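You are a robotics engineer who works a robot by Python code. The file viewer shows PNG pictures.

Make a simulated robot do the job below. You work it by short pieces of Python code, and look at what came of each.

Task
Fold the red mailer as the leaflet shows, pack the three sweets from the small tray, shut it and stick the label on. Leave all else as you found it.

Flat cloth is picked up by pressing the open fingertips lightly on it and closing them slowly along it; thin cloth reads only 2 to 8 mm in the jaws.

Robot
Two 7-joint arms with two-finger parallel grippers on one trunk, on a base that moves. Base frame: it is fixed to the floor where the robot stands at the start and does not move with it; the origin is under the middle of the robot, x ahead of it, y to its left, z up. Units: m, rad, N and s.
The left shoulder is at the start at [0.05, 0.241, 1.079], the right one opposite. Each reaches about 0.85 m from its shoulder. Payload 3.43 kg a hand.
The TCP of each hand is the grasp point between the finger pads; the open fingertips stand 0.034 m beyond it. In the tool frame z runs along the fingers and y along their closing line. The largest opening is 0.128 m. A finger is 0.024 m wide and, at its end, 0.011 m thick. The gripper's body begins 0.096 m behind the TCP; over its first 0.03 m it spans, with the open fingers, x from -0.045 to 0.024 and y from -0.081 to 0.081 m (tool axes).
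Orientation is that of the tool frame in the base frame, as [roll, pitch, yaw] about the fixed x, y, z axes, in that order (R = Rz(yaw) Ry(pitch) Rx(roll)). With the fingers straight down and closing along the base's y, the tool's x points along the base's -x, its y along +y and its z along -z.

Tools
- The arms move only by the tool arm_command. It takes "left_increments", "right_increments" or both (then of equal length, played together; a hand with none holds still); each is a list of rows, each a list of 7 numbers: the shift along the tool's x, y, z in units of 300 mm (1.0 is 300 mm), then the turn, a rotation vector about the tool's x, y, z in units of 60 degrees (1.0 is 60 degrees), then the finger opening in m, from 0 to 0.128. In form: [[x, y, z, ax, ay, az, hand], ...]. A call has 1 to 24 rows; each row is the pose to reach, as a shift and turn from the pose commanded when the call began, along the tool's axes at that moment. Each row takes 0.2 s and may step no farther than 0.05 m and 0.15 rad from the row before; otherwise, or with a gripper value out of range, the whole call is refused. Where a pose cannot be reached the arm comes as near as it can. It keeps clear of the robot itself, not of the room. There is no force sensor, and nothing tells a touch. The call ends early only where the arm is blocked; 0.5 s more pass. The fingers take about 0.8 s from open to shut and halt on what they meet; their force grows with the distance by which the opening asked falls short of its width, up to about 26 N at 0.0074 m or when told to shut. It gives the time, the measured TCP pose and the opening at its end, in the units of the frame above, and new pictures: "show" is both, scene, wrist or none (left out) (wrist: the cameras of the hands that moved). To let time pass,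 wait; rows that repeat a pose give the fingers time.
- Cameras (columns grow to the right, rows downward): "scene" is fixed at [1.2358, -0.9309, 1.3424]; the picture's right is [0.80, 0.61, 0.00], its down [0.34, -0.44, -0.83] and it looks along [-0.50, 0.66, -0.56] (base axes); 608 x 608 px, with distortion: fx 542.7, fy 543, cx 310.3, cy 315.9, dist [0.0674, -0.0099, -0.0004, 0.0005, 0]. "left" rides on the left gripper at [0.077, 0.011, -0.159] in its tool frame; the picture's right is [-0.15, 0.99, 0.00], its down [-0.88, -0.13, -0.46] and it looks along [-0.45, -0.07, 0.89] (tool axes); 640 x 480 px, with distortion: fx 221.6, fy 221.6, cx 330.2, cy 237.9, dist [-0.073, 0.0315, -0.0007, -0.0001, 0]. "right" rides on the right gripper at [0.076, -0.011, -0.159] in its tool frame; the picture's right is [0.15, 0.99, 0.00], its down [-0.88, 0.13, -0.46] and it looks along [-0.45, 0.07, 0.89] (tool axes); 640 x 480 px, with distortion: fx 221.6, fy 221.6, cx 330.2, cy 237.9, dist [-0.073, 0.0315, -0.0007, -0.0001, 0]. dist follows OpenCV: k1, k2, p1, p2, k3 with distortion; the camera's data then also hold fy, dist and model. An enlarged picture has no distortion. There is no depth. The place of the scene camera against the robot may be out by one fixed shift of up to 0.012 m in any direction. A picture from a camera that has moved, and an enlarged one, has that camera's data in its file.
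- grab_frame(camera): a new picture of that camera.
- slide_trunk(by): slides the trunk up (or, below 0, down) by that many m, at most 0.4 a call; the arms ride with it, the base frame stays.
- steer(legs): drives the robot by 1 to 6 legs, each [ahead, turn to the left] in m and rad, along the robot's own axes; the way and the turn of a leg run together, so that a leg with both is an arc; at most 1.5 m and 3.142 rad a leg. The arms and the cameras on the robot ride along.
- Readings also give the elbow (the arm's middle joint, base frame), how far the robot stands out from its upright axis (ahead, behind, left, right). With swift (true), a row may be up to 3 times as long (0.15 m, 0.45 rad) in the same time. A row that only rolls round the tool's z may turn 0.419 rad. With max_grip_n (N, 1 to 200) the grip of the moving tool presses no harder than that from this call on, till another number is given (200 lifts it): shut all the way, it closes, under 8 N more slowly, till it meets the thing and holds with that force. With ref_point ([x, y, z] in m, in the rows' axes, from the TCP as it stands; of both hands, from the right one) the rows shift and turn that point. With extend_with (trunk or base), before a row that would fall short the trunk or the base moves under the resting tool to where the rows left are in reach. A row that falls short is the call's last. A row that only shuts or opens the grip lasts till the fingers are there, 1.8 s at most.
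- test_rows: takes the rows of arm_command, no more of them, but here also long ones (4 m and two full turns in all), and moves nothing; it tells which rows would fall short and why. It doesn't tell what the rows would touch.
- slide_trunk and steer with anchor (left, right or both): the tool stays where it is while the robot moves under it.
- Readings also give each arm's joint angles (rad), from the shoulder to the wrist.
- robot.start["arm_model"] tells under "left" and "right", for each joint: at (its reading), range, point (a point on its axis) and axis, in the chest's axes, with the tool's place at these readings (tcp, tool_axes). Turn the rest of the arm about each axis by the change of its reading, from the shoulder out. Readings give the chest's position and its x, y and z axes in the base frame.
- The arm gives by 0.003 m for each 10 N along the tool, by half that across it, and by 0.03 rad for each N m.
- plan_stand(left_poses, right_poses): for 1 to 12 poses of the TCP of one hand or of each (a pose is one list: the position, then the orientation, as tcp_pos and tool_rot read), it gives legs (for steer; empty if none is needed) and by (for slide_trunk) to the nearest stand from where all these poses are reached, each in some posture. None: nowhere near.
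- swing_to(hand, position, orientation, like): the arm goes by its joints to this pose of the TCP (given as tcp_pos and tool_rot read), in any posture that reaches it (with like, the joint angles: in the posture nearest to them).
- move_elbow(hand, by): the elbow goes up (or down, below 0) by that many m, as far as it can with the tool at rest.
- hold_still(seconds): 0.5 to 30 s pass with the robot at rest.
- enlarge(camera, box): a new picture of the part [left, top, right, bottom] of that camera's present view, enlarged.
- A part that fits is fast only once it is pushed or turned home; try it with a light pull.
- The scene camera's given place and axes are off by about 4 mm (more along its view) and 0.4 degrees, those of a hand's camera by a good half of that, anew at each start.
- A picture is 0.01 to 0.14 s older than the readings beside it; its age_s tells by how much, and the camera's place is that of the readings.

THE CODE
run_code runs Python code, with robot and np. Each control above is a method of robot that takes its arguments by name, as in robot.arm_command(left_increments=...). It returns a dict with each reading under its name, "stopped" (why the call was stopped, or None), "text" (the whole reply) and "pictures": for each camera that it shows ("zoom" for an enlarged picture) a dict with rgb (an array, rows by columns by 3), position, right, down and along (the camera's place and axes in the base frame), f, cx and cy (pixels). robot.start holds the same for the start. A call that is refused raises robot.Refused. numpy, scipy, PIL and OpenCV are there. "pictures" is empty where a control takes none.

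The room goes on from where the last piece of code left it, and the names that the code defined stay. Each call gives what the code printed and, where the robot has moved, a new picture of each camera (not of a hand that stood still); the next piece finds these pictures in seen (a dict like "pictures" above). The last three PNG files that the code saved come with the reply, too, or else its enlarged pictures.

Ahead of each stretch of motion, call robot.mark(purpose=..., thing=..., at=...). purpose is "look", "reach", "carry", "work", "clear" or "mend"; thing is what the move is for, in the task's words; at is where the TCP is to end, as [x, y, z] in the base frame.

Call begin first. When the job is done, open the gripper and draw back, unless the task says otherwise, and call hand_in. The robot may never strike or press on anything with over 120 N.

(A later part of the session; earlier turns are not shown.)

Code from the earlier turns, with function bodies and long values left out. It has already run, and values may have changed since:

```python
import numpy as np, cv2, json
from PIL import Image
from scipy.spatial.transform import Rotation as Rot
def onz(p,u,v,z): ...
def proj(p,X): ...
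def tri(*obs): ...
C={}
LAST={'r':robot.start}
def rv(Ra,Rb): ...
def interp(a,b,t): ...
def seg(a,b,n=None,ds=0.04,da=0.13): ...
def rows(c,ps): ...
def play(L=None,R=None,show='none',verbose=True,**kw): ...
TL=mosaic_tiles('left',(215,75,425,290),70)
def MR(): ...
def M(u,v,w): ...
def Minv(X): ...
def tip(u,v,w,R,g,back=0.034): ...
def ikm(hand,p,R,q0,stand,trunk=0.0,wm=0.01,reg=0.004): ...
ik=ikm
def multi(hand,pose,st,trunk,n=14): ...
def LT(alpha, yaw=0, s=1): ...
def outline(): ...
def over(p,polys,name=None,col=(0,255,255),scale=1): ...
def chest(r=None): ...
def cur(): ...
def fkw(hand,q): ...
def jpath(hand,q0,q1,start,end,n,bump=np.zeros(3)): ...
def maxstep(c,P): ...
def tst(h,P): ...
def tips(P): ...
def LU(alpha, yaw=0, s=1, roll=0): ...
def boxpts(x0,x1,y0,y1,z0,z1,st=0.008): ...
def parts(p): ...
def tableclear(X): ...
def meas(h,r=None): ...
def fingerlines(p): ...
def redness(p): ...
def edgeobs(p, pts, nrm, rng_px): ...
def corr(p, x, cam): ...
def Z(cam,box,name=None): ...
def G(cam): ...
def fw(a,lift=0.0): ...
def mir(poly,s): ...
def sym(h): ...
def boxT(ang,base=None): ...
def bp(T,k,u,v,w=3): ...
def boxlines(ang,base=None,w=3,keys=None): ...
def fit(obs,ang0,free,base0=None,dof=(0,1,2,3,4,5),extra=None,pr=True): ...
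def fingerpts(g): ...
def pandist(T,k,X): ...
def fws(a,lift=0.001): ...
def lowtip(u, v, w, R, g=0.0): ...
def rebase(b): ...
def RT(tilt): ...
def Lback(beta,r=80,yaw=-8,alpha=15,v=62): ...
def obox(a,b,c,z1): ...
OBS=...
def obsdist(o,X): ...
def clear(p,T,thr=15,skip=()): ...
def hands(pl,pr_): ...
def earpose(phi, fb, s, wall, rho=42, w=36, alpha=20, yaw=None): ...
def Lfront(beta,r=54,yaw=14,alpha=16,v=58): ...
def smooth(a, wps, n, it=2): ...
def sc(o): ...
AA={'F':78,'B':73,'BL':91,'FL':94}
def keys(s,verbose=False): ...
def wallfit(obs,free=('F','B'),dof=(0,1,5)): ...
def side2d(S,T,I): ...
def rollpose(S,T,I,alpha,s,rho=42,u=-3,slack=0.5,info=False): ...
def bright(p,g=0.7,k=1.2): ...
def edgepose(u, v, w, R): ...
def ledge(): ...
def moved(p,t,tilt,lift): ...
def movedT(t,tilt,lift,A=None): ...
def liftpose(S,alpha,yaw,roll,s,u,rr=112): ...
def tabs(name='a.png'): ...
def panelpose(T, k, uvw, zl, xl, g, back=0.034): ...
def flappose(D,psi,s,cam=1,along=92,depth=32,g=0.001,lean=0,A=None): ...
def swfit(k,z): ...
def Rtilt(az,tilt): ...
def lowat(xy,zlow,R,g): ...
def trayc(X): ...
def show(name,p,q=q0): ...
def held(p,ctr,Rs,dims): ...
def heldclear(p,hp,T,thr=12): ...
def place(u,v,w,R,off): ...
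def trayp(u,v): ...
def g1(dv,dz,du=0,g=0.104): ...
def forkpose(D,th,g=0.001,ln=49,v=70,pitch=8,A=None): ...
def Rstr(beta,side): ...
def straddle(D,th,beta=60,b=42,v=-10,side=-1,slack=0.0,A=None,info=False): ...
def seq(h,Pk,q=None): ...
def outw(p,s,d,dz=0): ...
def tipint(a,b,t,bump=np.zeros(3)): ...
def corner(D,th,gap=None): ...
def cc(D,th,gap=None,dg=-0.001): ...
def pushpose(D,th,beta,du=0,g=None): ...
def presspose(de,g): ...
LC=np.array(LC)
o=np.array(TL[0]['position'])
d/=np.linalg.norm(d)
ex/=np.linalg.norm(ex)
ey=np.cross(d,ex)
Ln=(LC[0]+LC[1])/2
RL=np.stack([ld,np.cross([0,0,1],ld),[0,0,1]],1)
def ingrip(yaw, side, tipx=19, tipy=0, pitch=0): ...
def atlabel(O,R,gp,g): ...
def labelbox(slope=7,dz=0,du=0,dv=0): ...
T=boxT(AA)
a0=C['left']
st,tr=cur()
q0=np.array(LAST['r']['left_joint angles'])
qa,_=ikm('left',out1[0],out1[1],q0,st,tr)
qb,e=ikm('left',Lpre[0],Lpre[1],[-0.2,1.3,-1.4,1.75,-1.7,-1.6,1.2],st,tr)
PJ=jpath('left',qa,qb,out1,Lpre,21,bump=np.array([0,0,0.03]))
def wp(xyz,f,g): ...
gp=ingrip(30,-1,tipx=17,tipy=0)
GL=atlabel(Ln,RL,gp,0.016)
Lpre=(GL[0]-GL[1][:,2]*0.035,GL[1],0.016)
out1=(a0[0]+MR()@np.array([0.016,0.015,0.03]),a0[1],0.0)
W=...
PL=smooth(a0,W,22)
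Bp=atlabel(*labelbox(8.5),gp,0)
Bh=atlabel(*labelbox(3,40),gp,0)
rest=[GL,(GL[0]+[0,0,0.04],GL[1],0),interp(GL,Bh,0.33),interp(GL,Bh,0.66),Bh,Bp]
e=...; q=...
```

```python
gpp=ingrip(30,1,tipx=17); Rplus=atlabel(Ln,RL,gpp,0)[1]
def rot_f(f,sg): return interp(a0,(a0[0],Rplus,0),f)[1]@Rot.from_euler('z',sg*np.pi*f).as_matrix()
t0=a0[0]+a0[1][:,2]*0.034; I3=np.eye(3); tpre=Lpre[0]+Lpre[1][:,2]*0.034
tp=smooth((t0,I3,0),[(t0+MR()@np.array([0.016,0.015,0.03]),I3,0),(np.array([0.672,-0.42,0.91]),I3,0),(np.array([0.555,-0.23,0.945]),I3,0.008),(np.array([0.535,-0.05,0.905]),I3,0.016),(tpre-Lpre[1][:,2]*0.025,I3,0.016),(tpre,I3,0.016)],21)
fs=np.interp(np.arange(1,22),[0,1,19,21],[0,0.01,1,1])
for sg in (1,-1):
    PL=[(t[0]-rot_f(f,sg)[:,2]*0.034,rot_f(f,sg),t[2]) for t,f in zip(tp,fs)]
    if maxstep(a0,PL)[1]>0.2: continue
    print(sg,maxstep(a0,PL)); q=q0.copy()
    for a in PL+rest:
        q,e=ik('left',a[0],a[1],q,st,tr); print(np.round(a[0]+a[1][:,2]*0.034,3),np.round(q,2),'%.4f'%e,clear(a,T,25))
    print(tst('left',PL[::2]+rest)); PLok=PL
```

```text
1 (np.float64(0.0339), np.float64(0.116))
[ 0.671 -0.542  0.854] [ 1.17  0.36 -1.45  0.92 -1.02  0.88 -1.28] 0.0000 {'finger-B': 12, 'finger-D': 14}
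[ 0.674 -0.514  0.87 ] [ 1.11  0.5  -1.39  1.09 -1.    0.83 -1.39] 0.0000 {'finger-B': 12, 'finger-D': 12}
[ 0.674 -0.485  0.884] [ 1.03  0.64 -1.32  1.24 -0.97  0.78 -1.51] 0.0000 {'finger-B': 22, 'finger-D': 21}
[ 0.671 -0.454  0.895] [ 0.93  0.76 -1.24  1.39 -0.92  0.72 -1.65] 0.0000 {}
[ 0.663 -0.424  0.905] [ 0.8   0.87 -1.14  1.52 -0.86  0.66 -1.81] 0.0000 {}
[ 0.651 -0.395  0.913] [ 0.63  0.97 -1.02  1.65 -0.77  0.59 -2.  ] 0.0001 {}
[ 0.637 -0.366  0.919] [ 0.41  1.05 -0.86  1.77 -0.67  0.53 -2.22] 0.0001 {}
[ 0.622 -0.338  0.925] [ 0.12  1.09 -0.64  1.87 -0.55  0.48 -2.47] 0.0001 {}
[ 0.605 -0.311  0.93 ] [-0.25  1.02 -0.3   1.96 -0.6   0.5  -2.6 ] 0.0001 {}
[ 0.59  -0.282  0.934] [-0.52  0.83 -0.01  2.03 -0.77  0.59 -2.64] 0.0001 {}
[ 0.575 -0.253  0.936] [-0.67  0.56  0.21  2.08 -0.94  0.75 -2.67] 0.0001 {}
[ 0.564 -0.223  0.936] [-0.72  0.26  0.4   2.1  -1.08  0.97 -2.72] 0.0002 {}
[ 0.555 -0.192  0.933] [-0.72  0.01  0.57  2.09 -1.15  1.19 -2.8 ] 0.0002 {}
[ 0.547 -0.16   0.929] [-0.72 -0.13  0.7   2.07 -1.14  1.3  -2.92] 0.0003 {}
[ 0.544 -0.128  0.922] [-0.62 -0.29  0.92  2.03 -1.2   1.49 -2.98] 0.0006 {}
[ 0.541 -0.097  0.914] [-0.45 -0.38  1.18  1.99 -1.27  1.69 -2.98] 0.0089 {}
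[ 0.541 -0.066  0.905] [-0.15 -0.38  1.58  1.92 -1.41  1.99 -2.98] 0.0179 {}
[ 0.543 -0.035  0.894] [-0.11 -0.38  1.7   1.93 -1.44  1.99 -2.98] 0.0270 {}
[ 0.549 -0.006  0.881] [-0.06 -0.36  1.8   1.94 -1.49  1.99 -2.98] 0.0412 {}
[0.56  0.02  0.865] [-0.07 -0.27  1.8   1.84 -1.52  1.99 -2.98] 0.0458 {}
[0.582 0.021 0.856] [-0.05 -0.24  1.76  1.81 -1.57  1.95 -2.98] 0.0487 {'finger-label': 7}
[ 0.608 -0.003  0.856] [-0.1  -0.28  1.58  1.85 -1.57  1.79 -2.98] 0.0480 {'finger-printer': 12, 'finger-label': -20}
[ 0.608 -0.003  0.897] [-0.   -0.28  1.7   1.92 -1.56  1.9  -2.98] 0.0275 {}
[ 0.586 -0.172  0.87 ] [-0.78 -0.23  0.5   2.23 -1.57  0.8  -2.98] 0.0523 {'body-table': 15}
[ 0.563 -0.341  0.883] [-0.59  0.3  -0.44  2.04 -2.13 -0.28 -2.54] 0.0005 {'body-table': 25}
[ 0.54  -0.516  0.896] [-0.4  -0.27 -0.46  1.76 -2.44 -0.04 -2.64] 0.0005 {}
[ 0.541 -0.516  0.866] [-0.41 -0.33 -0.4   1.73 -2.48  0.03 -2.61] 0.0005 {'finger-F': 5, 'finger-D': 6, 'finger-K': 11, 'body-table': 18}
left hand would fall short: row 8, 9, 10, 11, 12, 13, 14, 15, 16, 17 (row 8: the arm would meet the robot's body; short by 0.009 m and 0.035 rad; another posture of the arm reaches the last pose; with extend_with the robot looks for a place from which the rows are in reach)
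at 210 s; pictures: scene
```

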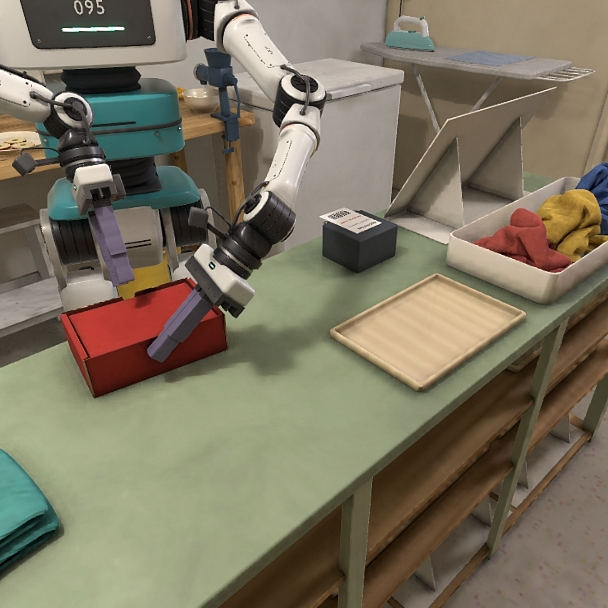

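```python
for yaw in (30,20):
    gp=ingrip(yaw,1,tipx=17.5)
    GL=atlabel(Ln,RL,gp,0.016); Lpre=(GL[0]-GL[1][:,2]*0.035,GL[1],0.016); tpre=Lpre[0]+Lpre[1][:,2]*0.034
    tp=smooth((t0,I3,0),[(t0+MR()@np.array([0.016,0.015,0.03]),I3,0),(np.array([0.672,-0.42,0.915]),I3,0),(np.array([0.565,-0.23,0.95]),I3,0.008),(np.array([0.54,-0.05,0.905]),I3,0.016),(tpre-Lpre[1][:,2]*0.025,I3,0.016),(tpre,I3,0.016)],21)
    PL=[(t[0]-interp(a0,Lpre,f)[1][:,2]*0.034,interp(a0,Lpre,f)[1],t[2]) for t,f in zip(tp,fs)]
    Bp=atlabel(*labelbox(8.5),gp,0); Bh=atlabel(*labelbox(3,40),gp,0)
    rest=[GL,(GL[0]+[0,0,0.04],GL[1],0)]+[(lambda p:(p[0]+[0,0,0.035],p[1],0))(interp(GL,Bh,f)) for f in (0.25,0.5,0.75)]+[Bh,Bp,(Bp[0]-Bp[1][:,2]*0.045,Bp[1],0.01)]
    print(yaw,maxstep(a0,PL)); q=q0.copy()
    for i,a in enumerate(PL+rest):
        q,e=ik('left',a[0],a[1],q,st,tr); cl=clear(a,T,25)
        if cl or i>18 or i%4==0: print(np.round(a[0]+a[1][:,2]*0.034,3),np.round(q,2),'%.4f'%e,cl)
    print(tst('left',PL[::2]+rest))
    if yaw==30: keep=(gp,GL,Lpre,PL)
```

```text
30 (np.float64(0.0338), np.float64(0.129))
[ 0.671 -0.542  0.854] [ 1.17  0.36 -1.46  0.92 -1.02  0.88 -1.25] 0.0000 {'finger-B': 12, 'finger-D': 13}
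[ 0.674 -0.515  0.871] [ 1.13  0.5  -1.42  1.09 -0.97  0.82 -1.19] 0.0001 {'finger-B': 14, 'finger-D': 13}
[ 0.674 -0.486  0.885] [ 1.07  0.64 -1.38  1.24 -0.91  0.76 -1.15] 0.0000 {'finger-D': 25}
[ 0.664 -0.426  0.908] [ 0.89  0.89 -1.27  1.52 -0.75  0.62 -1.14] 0.0000 {}
[ 0.611 -0.311  0.935] [-0.01  1.22 -0.65  1.96 -0.05  0.43 -1.62] 0.0001 {}
[ 0.583 -0.253  0.941] [-0.69  1.16 -0.13  2.07  0.21  0.51 -1.85] 0.0001 {'body-label': 21}
[ 0.572 -0.222  0.94 ] [-0.91  1.07  0.02  2.09  0.25  0.58 -1.87] 0.0002 {'body-label': 24}
[ 0.563 -0.191  0.937] [-1.05  0.93  0.12  2.09  0.18  0.65 -1.77] 0.0003 {'body-label': 22}
[ 0.546 -0.066  0.906] [-1.    0.01  0.62  1.94 -0.67  1.08 -0.75] 0.0001 {}
[0.561 0.02  0.865] [-0.85 -0.08  0.86  1.7  -0.76  1.23 -0.48] 0.0001 {}
[0.582 0.02  0.856] [-0.79 -0.04  0.86  1.66 -0.78  1.21 -0.47] 0.0001 {'finger-label': 6}
[ 0.609 -0.003  0.856] [-0.75 -0.02  0.8   1.7  -0.81  1.12 -0.45] 0.0001 {'finger-printer': 12, 'finger-label': -20}
[ 0.609 -0.003  0.897] [-0.8  -0.04  0.85  1.84 -0.83  1.08 -0.34] 0.0001 {}
[ 0.592 -0.131  0.901] [-0.88 -0.12  0.5   2.09 -0.94  0.79 -0.43] 0.0002 {}
[ 0.575 -0.259  0.911] [-0.85 -0.06  0.06  2.19 -1.04  0.4  -0.55] 0.0002 {}
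[ 0.558 -0.388  0.921] [-0.62 -0.01 -0.35  2.12 -1.13  0.01 -0.63] 0.0002 {}
[ 0.541 -0.516  0.896] [-0.26 -0.05 -0.66  1.77 -1.54 -0.29 -0.2 ] 0.0005 {}
[ 0.541 -0.516  0.866] [-0.2   0.   -0.71  1.73 -1.34 -0.38 -0.27] 0.0001 {'finger-F': 5, 'finger-D': 6, 'finger-K': 11, 'body-table': 20}
[ 0.513 -0.482  0.871] [-0.32  0.07 -0.74  1.86 -1.41 -0.4  -0.23] 0.0000 {'finger-F': 5, 'finger-D': 10, 'finger-K': 11}
every row is in reach
20 (np.float64(0.0334), np.float64(0.136))
[ 0.671 -0.542  0.853] [ 1.17  0.36 -1.46  0.92 -1.02  0.87 -1.25] 0.0000 {'finger-B': 12, 'finger-D': 13}
[ 0.674 -0.516  0.871] [ 1.12  0.51 -1.42  1.1  -0.97  0.8  -1.19] 0.0001 {'finger-B': 13, 'finger-D': 13}
[ 0.674 -0.487  0.885] [ 1.06  0.65 -1.37  1.27 -0.91  0.72 -1.15] 0.0000 {'finger-D': 24}
[ 0.665 -0.428  0.908] [ 0.85  0.9  -1.24  1.55 -0.74  0.56 -1.17] 0.0000 {}
[ 0.612 -0.314  0.935] [-0.2   1.11 -0.45  1.99 -0.15  0.38 -1.63] 0.0001 {}
[ 0.564 -0.195  0.938] [-1.01  0.68  0.12  2.12 -0.02  0.59 -1.7 ] 0.0002 {}
[ 0.546 -0.072  0.908] [-1.07 -0.05  0.51  2.   -0.54  0.93 -0.94] 0.0002 {}
[0.556 0.013 0.865] [-0.98 -0.14  0.69  1.81 -0.56  1.01 -0.69] 0.0001 {}
[0.579 0.016 0.856] [-0.91 -0.11  0.71  1.77 -0.6   0.98 -0.65] 0.0001 {'finger-label': 11}
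[ 0.609 -0.003  0.856] [-0.85 -0.08  0.67  1.79 -0.63  0.89 -0.63] 0.0001 {'finger-printer': 13, 'finger-label': -20}
[ 0.609 -0.003  0.897] [-0.91 -0.1   0.71  1.95 -0.67  0.84 -0.52] 0.0001 {}
[ 0.592 -0.131  0.901] [-0.96 -0.15  0.34  2.14 -0.71  0.57 -0.73] 0.0002 {}
[ 0.575 -0.259  0.911] [-0.89 -0.16 -0.05  2.19 -0.68  0.28 -1.05] 0.0002 {}
[ 0.558 -0.388  0.921] [-0.73 -0.33 -0.31  2.07 -0.67  0.12 -1.35] 0.0004 {}
[ 0.541 -0.516  0.896] [-0.43 -0.38 -0.49  1.67  0.74  0.26 -2.79] 0.0025 {}
[ 0.541 -0.516  0.866] [-0.41 -0.38 -0.48  1.64  0.98  0.25 -2.98] 0.0039 {'finger-F': 7, 'finger-D': 6, 'finger-K': 13}
[ 0.508 -0.487  0.872] [-0.58 -0.38 -0.51  1.76  0.79  0.22 -2.86] 0.0011 {'finger-F': 7, 'finger-D': 15, 'finger-K': 15}
left hand would fall short: row 15, 16, 17, 18, 19 (row 15: the arm would meet the robot's body; short by 0.011 m and 0.0 rad; another posture of the arm reaches the last pose; with extend_with the robot looks for a place from which the rows are in reach)
at 210 s; pictures: scene
```

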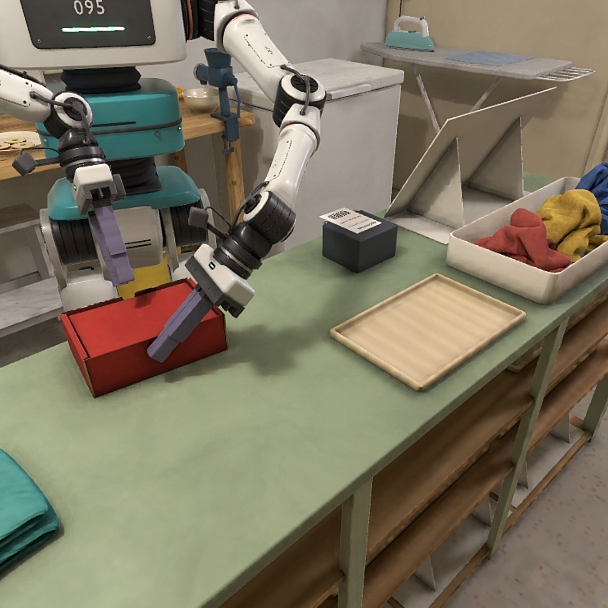

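```python
gp,GL,Lpre,PL=keep
Rpress=Rstr(90,-1); Rw=tip(33,-20,150,Rpress,0.0)
PR=[C['right']]*5+seg(C['right'],Rw,8)
print([hands(a,PR[min(i,len(PR)-1)]) for i,a in enumerate(PL)])
tx=robot.test_rows(left_increments=rows(C['left'],PL),right_increments=rows(C['right'],PR+[Rw]*(len(PL)-len(PR))))['text']; print(tx)
if 'every row' in tx:
    robot.mark(purpose='reach',thing='label',at=[float(x) for x in GL[0]])
    r=play(L=PL,R=PR); print(r['left_elbow'],r['chest position'])
    pl_=Z('left',[260,120,400,260]); over(pl_,[np.r_[LC,LC[:1]]],'a.png'); Image.fromarray(pl_['rgb']).save('b.png')
    Z('scene',[290,180,380,270],'c.png')
```

```text
[103, 106, 103, 108, 118, 131, 149, 162, 177, 199, 224, 259, 299, 328, 358, 389, 420, 452, 483, 514, 518]
every row is in reach
t=214.9 stopped=None
 left p=[0.559  0.044  0.8585] err(mm)=[2. 1. 2.] rot(deg)=[ 0.2 -0.2 -0. ] g=0.0156 q=[-0.79  1.31 -0.85  1.65  1.21  1.56 -1.86]
 right p=[ 0.6087 -0.5411  0.966 ] err(mm)=[-0.   0.5  1.5] rot(deg)=[ 0.2 -0.  -0. ] g=0.0000 q=[ 1.69  0.14 -1.89  1.1   1.83 -1.36 -0.84]
[0.4287, 0.246, 1.1524] [0.1585, -0.2176, 1.2294]
at 215 s; pictures: scene, right, left, a.png, b.png, c.png
```

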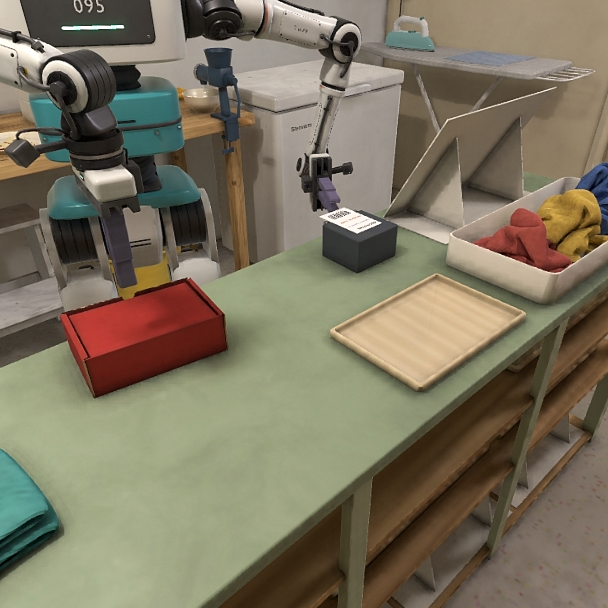

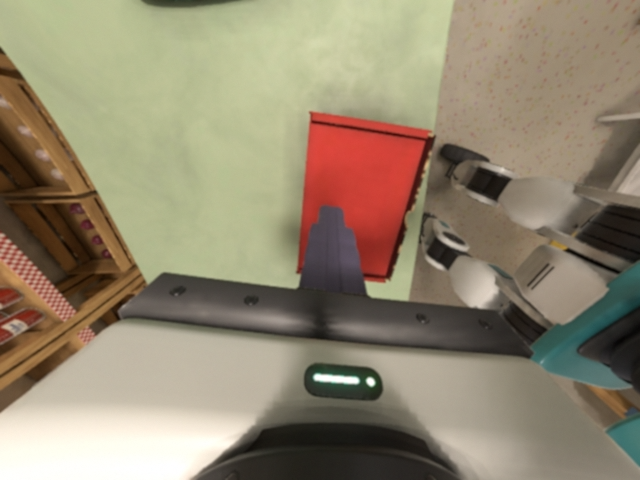

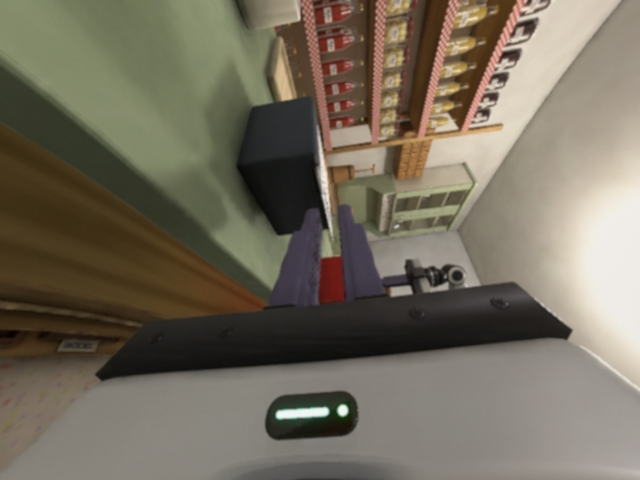

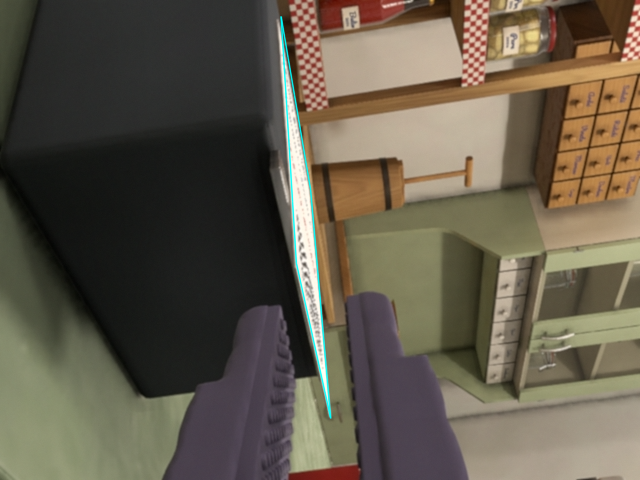

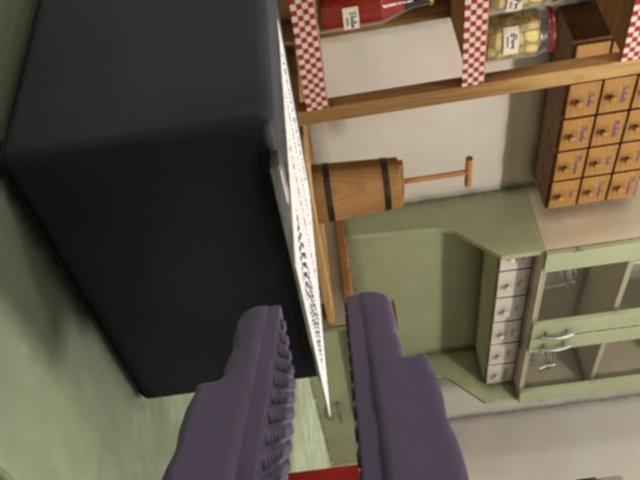

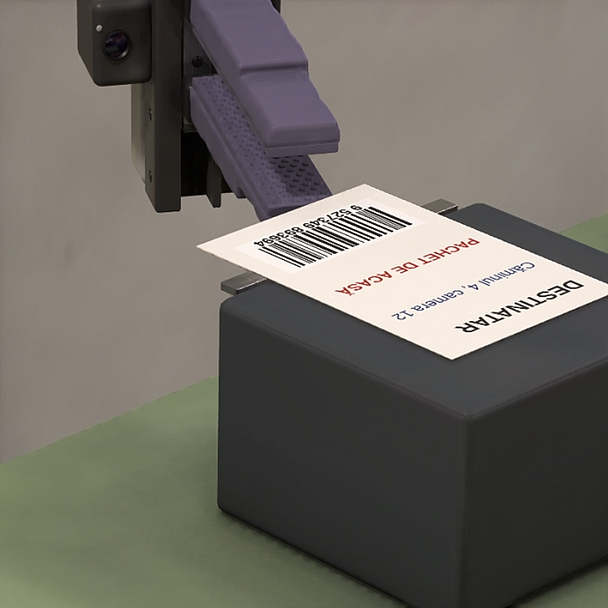

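```python
GLc=(GL[0]-np.array([0.001,0.0005,0.001]),GL[1],0.012)
P=[interp(C['left'],GLc,0.55),GLc,(GLc[0],GLc[1],0.0)]
r=play(L=P,max_grip_n=26)
pl_=Z('left',[260,120,400,260]); Image.fromarray(pl_['rgb']).save('b.png')
labS2=Z('scene',[300,185,390,275]); over(labS2,[np.r_[LC,LC[:1]]],'c.png')
```

```text
t=216.5 stopped=None
 left p=[0.5837 0.0205 0.8576] err(mm)=[1.5 1.2 2.1] rot(deg)=[ 0.2 -0.2  0.1] g=0.0000 q=[-0.74  1.31 -0.82  1.69  1.23  1.47 -1.87]
 right p=[ 0.6087 -0.541   0.9659] err(mm)=[-0.   0.6  1.4] rot(deg)=[ 0.2 -0.  -0. ] g=0.0000 q=[ 1.69  0.14 -1.89  1.1   1.83 -1.36 -0.84]
at 217 s; pictures: scene, left, b.png, c.png
```

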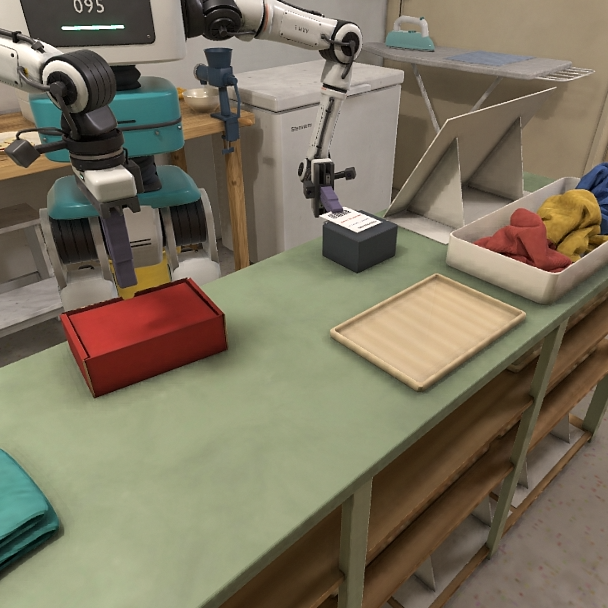

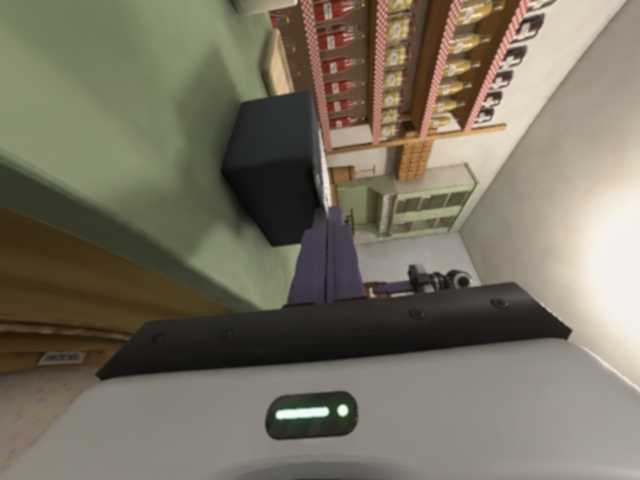

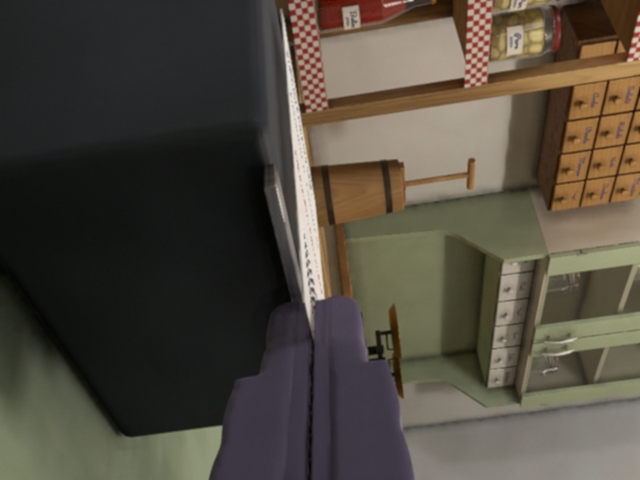

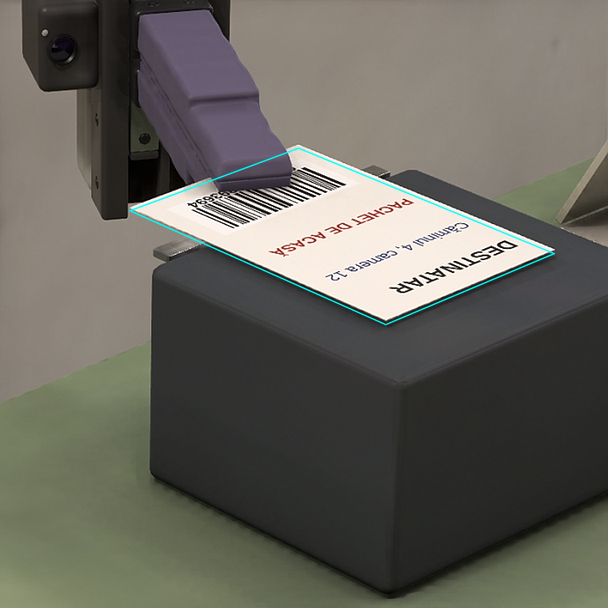

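```python
m_=meas('left'); Ln1=Ln+[0,0,0.0011]
gp=(RL.T@(m_[0]-Ln1),RL.T@m_[1])   # measured tool pose in the label frame
ps=Z('scene',[40,220,240,420],'c.png'); pr2=Z('right',[270,95,470,295]); Image.fromarray(bright(pr2)).save('b.png')
```

```text
at 217 s; pictures: c.png, b.png
```

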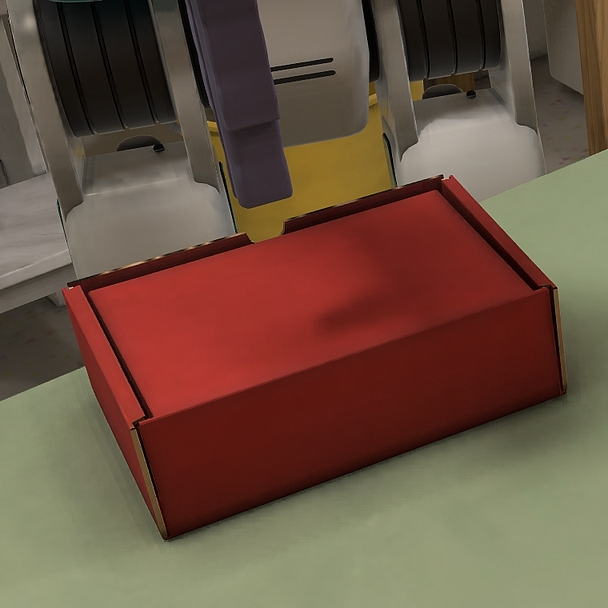

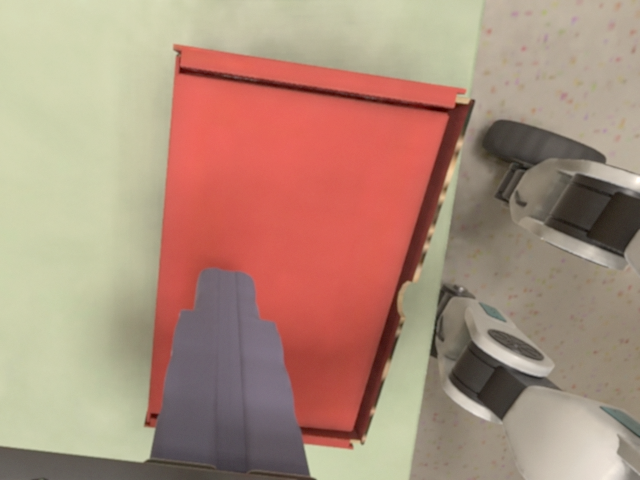

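```python
obs=[(ps,'SR',(70.5,-109,0),(164,539)),(ps,'SL',(70.5,109,0),(567,392)),(ps,'SL',(70.5,178.5,0),(558,289)),(ps,'SR',(70.5,-178.5,0),(128,430)),(ps,'SR',(-70.5,-178.5,0),(62,290)),(ps,'F',(-138.5,105.5,0),(442,175)),(ps,'F',(-138.5,-105.5,0),(67,282)),(ps,'D',(273.5,98,0),(437,190)),(ps,'D',(273.5,-98,0),(88,293)),(ps,'B',(138.5,105.5,0),(549,286)),
(pr2,'SR',(70.5,-178.5,0),(174,45)),(pr2,'SR',(-70.5,-178.5,0),(466,89)),(pr2,'F',(-138.5,-105.5,0),(475,100)),(pr2,'F',(-138.5,105.5,0),(364,443)),(pr2,'SL',(-70.5,178.5,0),(353,447)),(pr2,'SL',(70.5,178.5,0),(145,425)),(pr2,'D',(273.5,-98,0),(449,113)),(pr2,'D',(273.5,98,0),(353,431))]
A7,b7=fit(obs,AA,['F','B','D'],dof=(0,1,2,5)); T7=boxT(A7,b7)
print([np.round(Minv(bp(T7,'D',a_,-20,0)),1) for a_ in (138.5,148,240,273.5)],np.round(Minv(bp(T7,'F',-138.5,0,1.5)),1))
print(tri((ps,88,293),(pr2,449,113)),tri((ps,437,190),(pr2,353,431)),tri((ps,67,282),(pr2,475,100)))
```

```text
res B (138.5, 105.5, 0) [-1.2  2.5]
  res SL (-70.5, 178.5, 0) [0.2 2.9]
  res SL (70.5, 178.5, 0) [-0.5  3.1]
{'F': 85.5, 'B': 93.0, 'D': 89.0} base at [-4.4 -0.5 -1.9] rot [0.  0.  0.9] rms 1.11
[array([ 62.8, -19.4,  69. ]), array([ 53.3, -19.6,  68.6]), array([-38.6, -21. ,  65.5]), array([-72.1, -21.5,  64.3])] [-80.2  -1.6  67.3]
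(array([ 0.484 , -0.5803,  0.8453]), [0.0005366729804097981, 0.0005366729804097872]) (array([ 0.5493, -0.3936,  0.8437]), [0.0007120333782574786, 0.0007120333782575126]) (array([ 0.4734, -0.5844,  0.8504]), [0.00033384272923223476, 0.00033384272923215474])
at 217 s; pictures: none, as the robot has not moved
```

```python
rebase(b7); AA.update({k:float(A7[k]) for k in('F','B','D')}); T=boxT(AA)
Bh=atlabel(*labelbox(7.5,12,-2),gp,0); a0=C['left']
up=(a0[0]+[-0.004,0,0.035],a0[1],0.0); mid=interp(up,Bh,0.72); mid=(mid[0]+[0,0,0.02],mid[1],0.0)
PL=smooth(a0,[up,mid,Bh],18)
def labelpts(p):
    R=p[1]@gp[1].T; O=p[0]-R@gp[0]; return np.array([O+R@np.array([x_,y_,0]) for x_,y_ in ((0,-0.038),(0,0.038),(0.115,0.038),(0.115,-0.038))])
print(maxstep(a0,PL))
for a in PL: print(np.round(labelpts(a)[:,2].min(),4),np.round(Minv(labelpts(a).mean(0))),{k:v for k,v in clear(a,T,15).items() if 'label' not in k},hands(a,C['right']))
Bp=atlabel(*labelbox(8.5,-0.2,-2),gp,0)
tx=tst('left',PL+[Bp,(Bp[0]-Bp[1][:,2]*0.045,Bp[1],0.005)]); print(tx)
if 'every row' in tx:
    robot.mark(purpose='carry',thing='label',at=[float(x) for x in Bp[0]])
    r=play(L=PL)
    X=labelpts(meas('left')); tg=[M(u_-2,v_-20,70) for u_,v_ in ((-57.5,-38),(-57.5,38),(57.5,38),(57.5,-38),(-57.5,-38))]
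    ps=Z('scene',[40,220,240,420]); over(ps,[np.r_[X,X[:1]]],'c.png'); pr2=Z('right',[270,95,470,295]); over(pr2,[np.r_[X,X[:1]]],'b.png')
    pl_=Z('left',[260,120,400,260]); over(pl_,[np.r_[X,X[:1]]],'a.png')
```

```text
(np.float64(0.0298), np.float64(0.011))
0.8783 [-107.  481.   98.] {} 484
0.885 [-101.  453.  105.] {} 454
0.8879 [-95. 423. 109.] {} 425
0.889 [-89. 394. 110.] {} 397
0.89 [-83. 364. 112.] {} 369
0.8904 [-77. 334. 112.] {} 342
0.8905 [-70. 305. 113.] {} 315
0.8905 [-64. 275. 113.] {} 289
0.8902 [-58. 245. 113.] {} 264
0.8896 [-51. 216. 113.] {} 240
0.889 [-45. 186. 113.] {} 218
0.8875 [-39. 157. 112.] {} 190
0.8859 [-33. 127. 111.] {} 163
0.883 [-26.  97. 108.] {} 139
0.8795 [-20.  68. 105.] {} 116
0.8745 [-14.  39. 101.] {} 98
0.8688 [-8.  9. 95.] {} 83
0.8632 [ -2. -20.  90.] {'finger-F': 15} 76
every row is in reach
t=220.8 stopped=None
 left p=[ 0.5141 -0.4857  0.8803] err(mm)=[0.1 2.9 0.6] rot(deg)=[ 0.2 -0.2 -0.2] g=0.0000 q=[ 0.45  0.33 -1.52  1.75  2.11  1.13 -3.01]
 right p=[ 0.6088 -0.5408  0.9659] err(mm)=[0.1 0.8 1.4] rot(deg)=[ 0.2 -0.  -0. ] g=0.0000 q=[ 1.69  0.14 -1.89  1.1   1.83 -1.36 -0.84]
at 221 s; pictures: scene, left, c.png, b.png, a.png
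```

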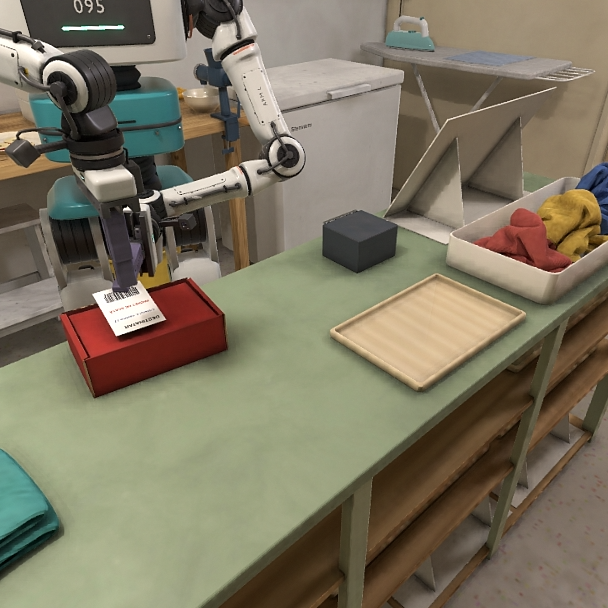

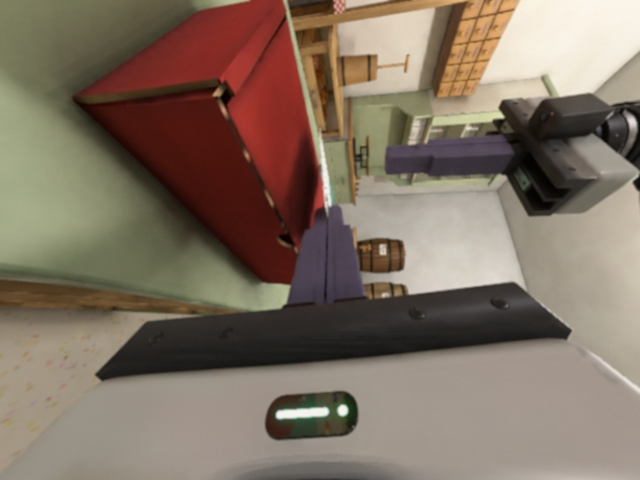

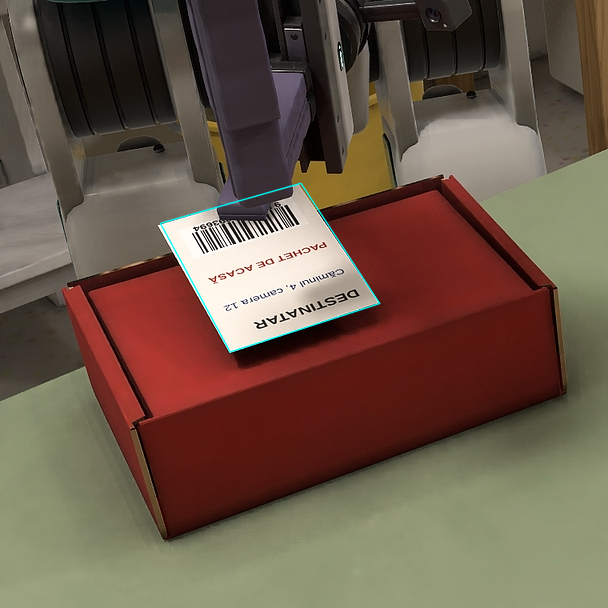

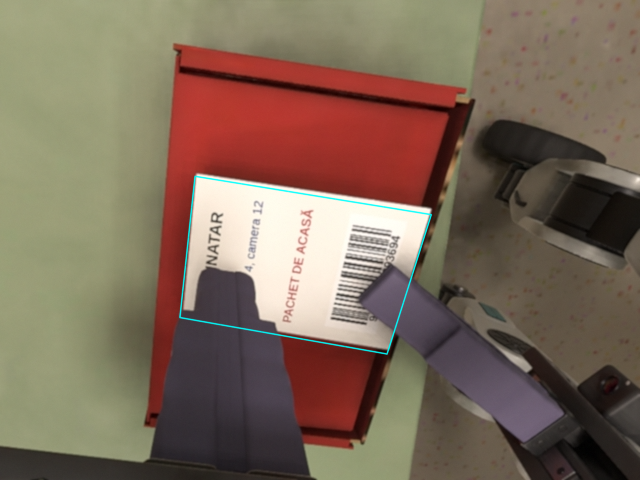

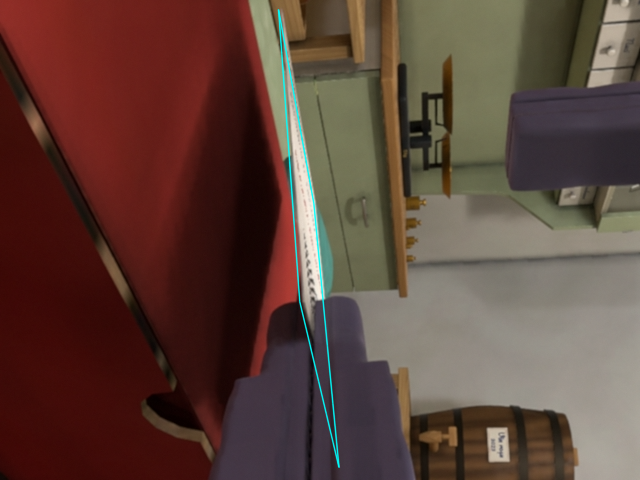

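```python
print(np.round([Minv(x_) for x_ in labelpts(meas('left'))],1))
e_=meas('left')[0]-C['left'][0]
Bp=atlabel(*labelbox(8.5,-0.6,-2),gp,0); Bp=(Bp[0]-e_*0.7,Bp[1],0.0)
P=[interp(C['left'],Bp,0.6),interp(C['left'],Bp,0.9),Bp]
Rh=tip(38,-20,84,Rpress,0.0); PRr=seg(C['right'],Rh,3)
tx=robot.test_rows(left_increments=rows(C['left'],P),right_increments=rows(C['right'],PRr))['text']; print(tx,hands(Bp,Rh),clear(Bp,T,10))
r=play(L=P,R=PRr)
X=labelpts(meas('left')); print(np.round([Minv(x_) for x_ in X],1))
ps=Z('scene',[90,270,190,370],'c.png'); pl_=Z('left',[270,130,380,250]); Image.fromarray(bright(pl_)).save('a.png')
```

```text
[[-59.6 -55.2  98.1]
 [-59.3  20.8  98.4]
 [ 54.7  20.4  83.6]
 [ 54.5 -55.6  83.3]]
every row is in reach 60 {'finger-F': 4, 'finger-D': 5}
t=221.9 stopped=None
 left p=[ 0.5149 -0.4884  0.8694] err(mm)=[0.7 2.4 0.5] rot(deg)=[ 0.2 -0.2 -0.2] g=0.0000 q=[ 0.45  0.32 -1.52  1.73  2.12  1.12 -3.  ]
 right p=[ 0.6097 -0.542   0.8997] err(mm)=[ 0.1 -0.2  1.2] rot(deg)=[ 0.2 -0.  -0. ] g=0.0000 q=[ 1.59  0.1  -1.95  1.03  1.79 -1.26 -0.86]
[[-57.9 -57.5  86.9]
 [-57.7  18.5  87.3]
 [ 56.1  18.2  70.5]
 [ 55.8 -57.8  70.1]]
at 222 s; pictures: scene, right, left, c.png, a.png
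```

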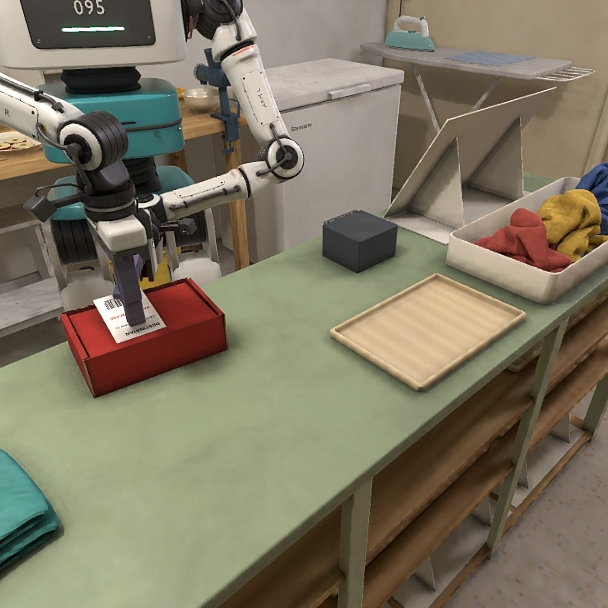

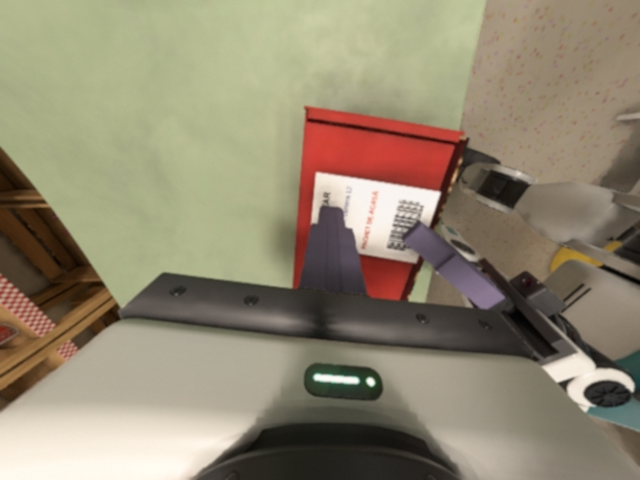

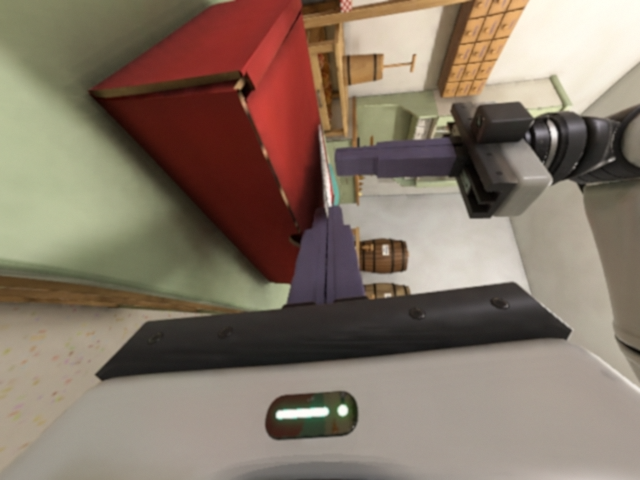

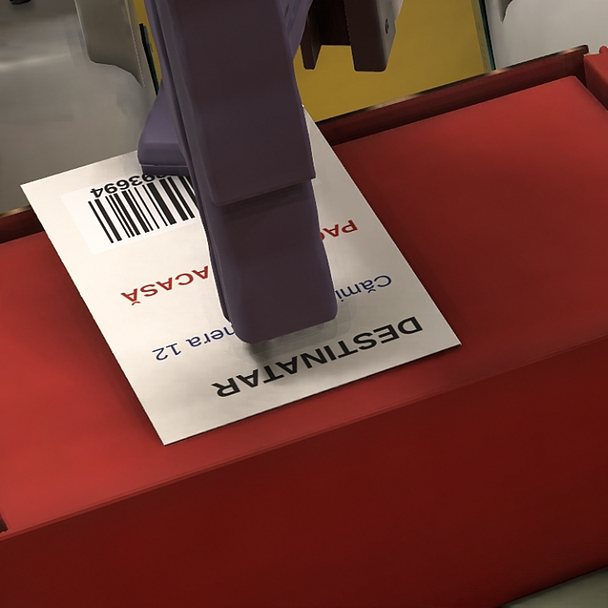

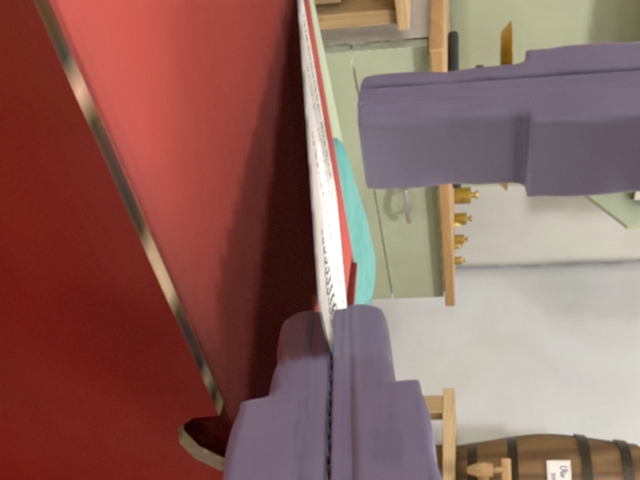

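```python
a0=C['left']
P=[(a0[0],a0[1],0.005),(a0[0]-a0[1][:,2]*0.004,a0[1],0.005)]
robot.mark(purpose='clear',thing='label',at=[float(x) for x in a0[0]-a0[1][:,2]*0.045])
r=play(L=P)
ps=Z('scene',[90,270,190,370],'c.png'); pl_=Z('left',[270,130,380,250]); Image.fromarray(bright(pl_)).save('a.png')
```

```text
t=223.1 stopped=None
 left p=[ 0.5119 -0.4872  0.8703] err(mm)=[0.3 0.6 0.9] rot(deg)=[ 0.2 -0.2 -0. ] g=0.0039 q=[ 0.44  0.33 -1.52  1.73  2.11  1.12 -3.  ]
 right p=[ 0.6097 -0.5422  0.8998] err(mm)=[ 0.1 -0.4  1.3] rot(deg)=[ 0.2 -0.  -0. ] g=0.0000 q=[ 1.59  0.1  -1.95  1.03  1.79 -1.26 -0.86]
at 223 s; pictures: scene, left, c.png, a.png
```

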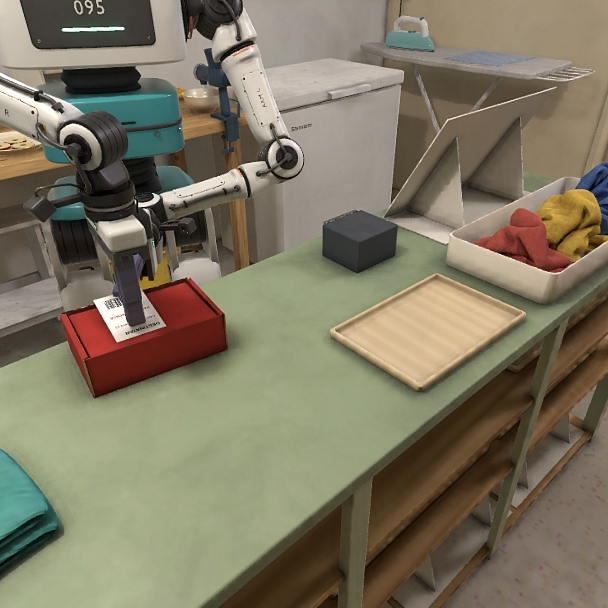

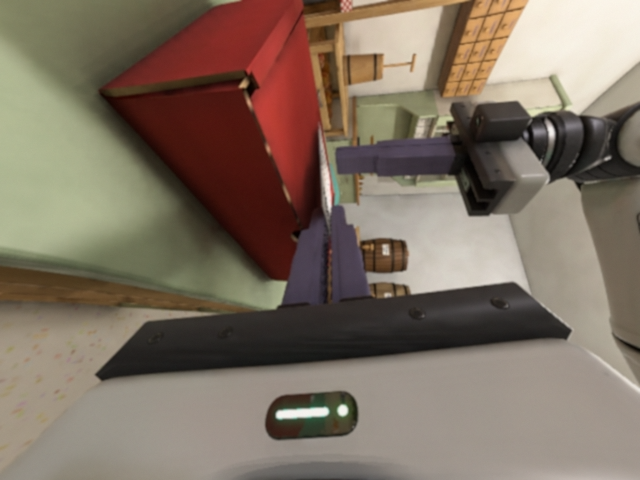

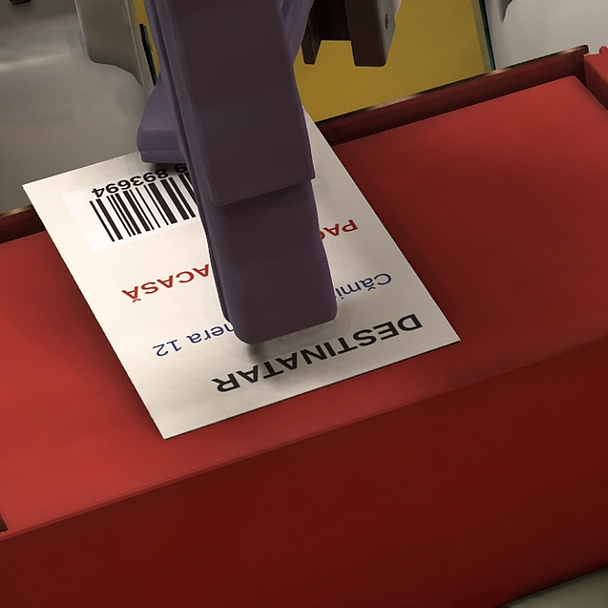

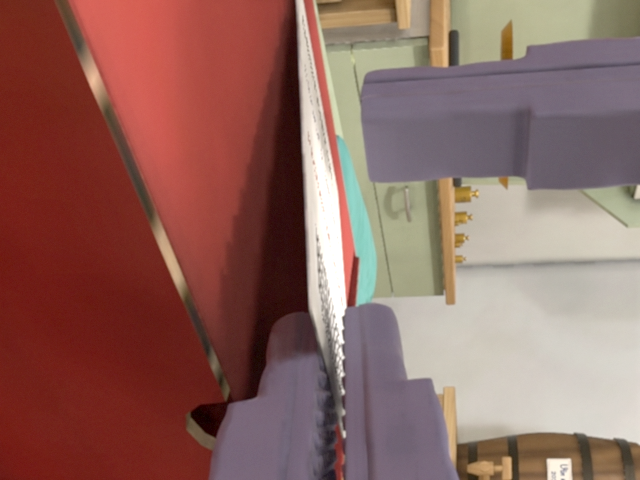

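```python
Rp1=tip(40,-20,67.5,Rpress,0.0)
robot.mark(purpose='work',thing='label, pressing its far end on the lid',at=[float(x) for x in Rp1[0]])
r=play(R=[tip(40,-20,74,Rpress,0.0),tip(40,-20,70,Rpress,0.0),Rp1])
ps=Z('scene',[90,270,190,370],'c.png'); pl_=Z('left',[270,110,390,250]); Image.fromarray(bright(pl_)).save('a.png')
```

```text
t=223.9 stopped=None
 left p=[ 0.5119 -0.487   0.8699] err(mm)=[0.3 0.8 0.5] rot(deg)=[ 0.2 -0.2 -0. ] g=0.0041 q=[ 0.44  0.33 -1.52  1.73  2.11  1.12 -3.  ]
 right p=[ 0.6113 -0.5431  0.8871] err(mm)=[-0.2 -0.6  5.1] rot(deg)=[ 0.3 -0.1 -0.1] g=0.0000 q=[ 1.56  0.09 -1.95  1.    1.78 -1.25 -0.88]
at 224 s; pictures: scene, right, c.png, a.png
```

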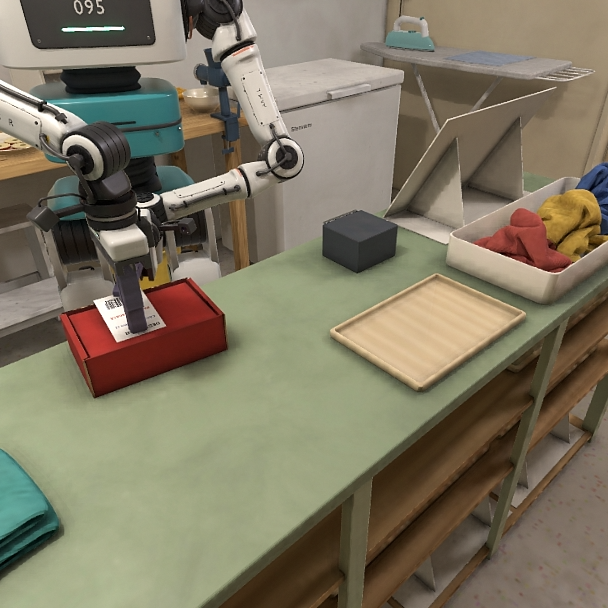

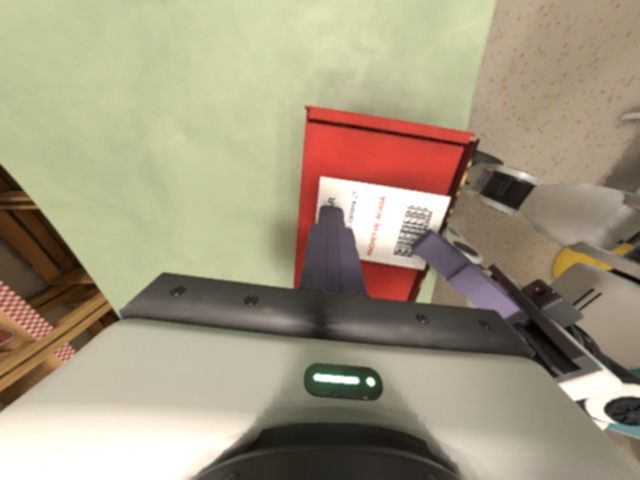

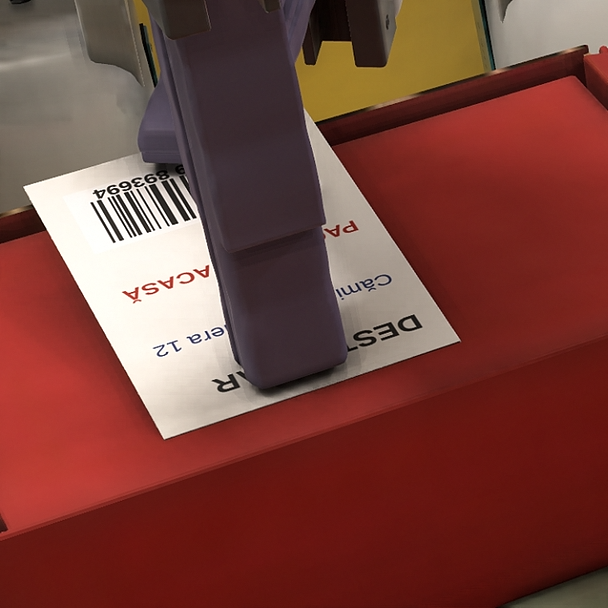

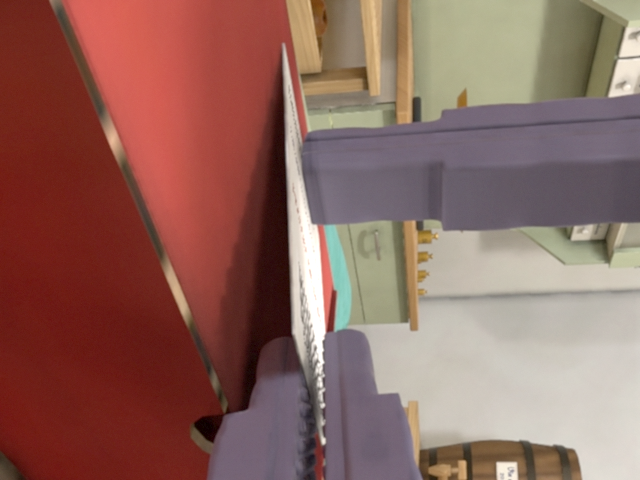

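```python
a0=C['left']
P=[(a0[0]-a0[1][:,2]*d,a0[1],0.005) for d in (0.008,0.018,0.03,0.05)]
robot.mark(purpose='clear',thing='label',at=[float(x) for x in P[-1][0]])
r=play(L=P)
ps=Z('scene',[90,270,190,370],'c.png'); pl_=Z('left',[260,110,380,250]); Image.fromarray(bright(pl_)).save('a.png')
pr2=Z('right',[280,95,490,305],'b.png')
```

```text
t=225.2 stopped=None
 left p=[ 0.4787 -0.4486  0.876 ] err(mm)=[-1.   1.2  0.2] rot(deg)=[ 0.2 -0.3 -0.1] g=0.0040 q=[ 0.4   0.39 -1.61  1.86  2.06  1.23 -3.01]
 right p=[ 0.6124 -0.5426  0.8861] err(mm)=[ 0.9 -0.1  4.1] rot(deg)=[ 0.1 -0.1 -0. ] g=0.0000 q=[ 1.55  0.09 -1.95  1.    1.77 -1.24 -0.88]
at 225 s; pictures: scene, left, c.png, a.png, b.png
```

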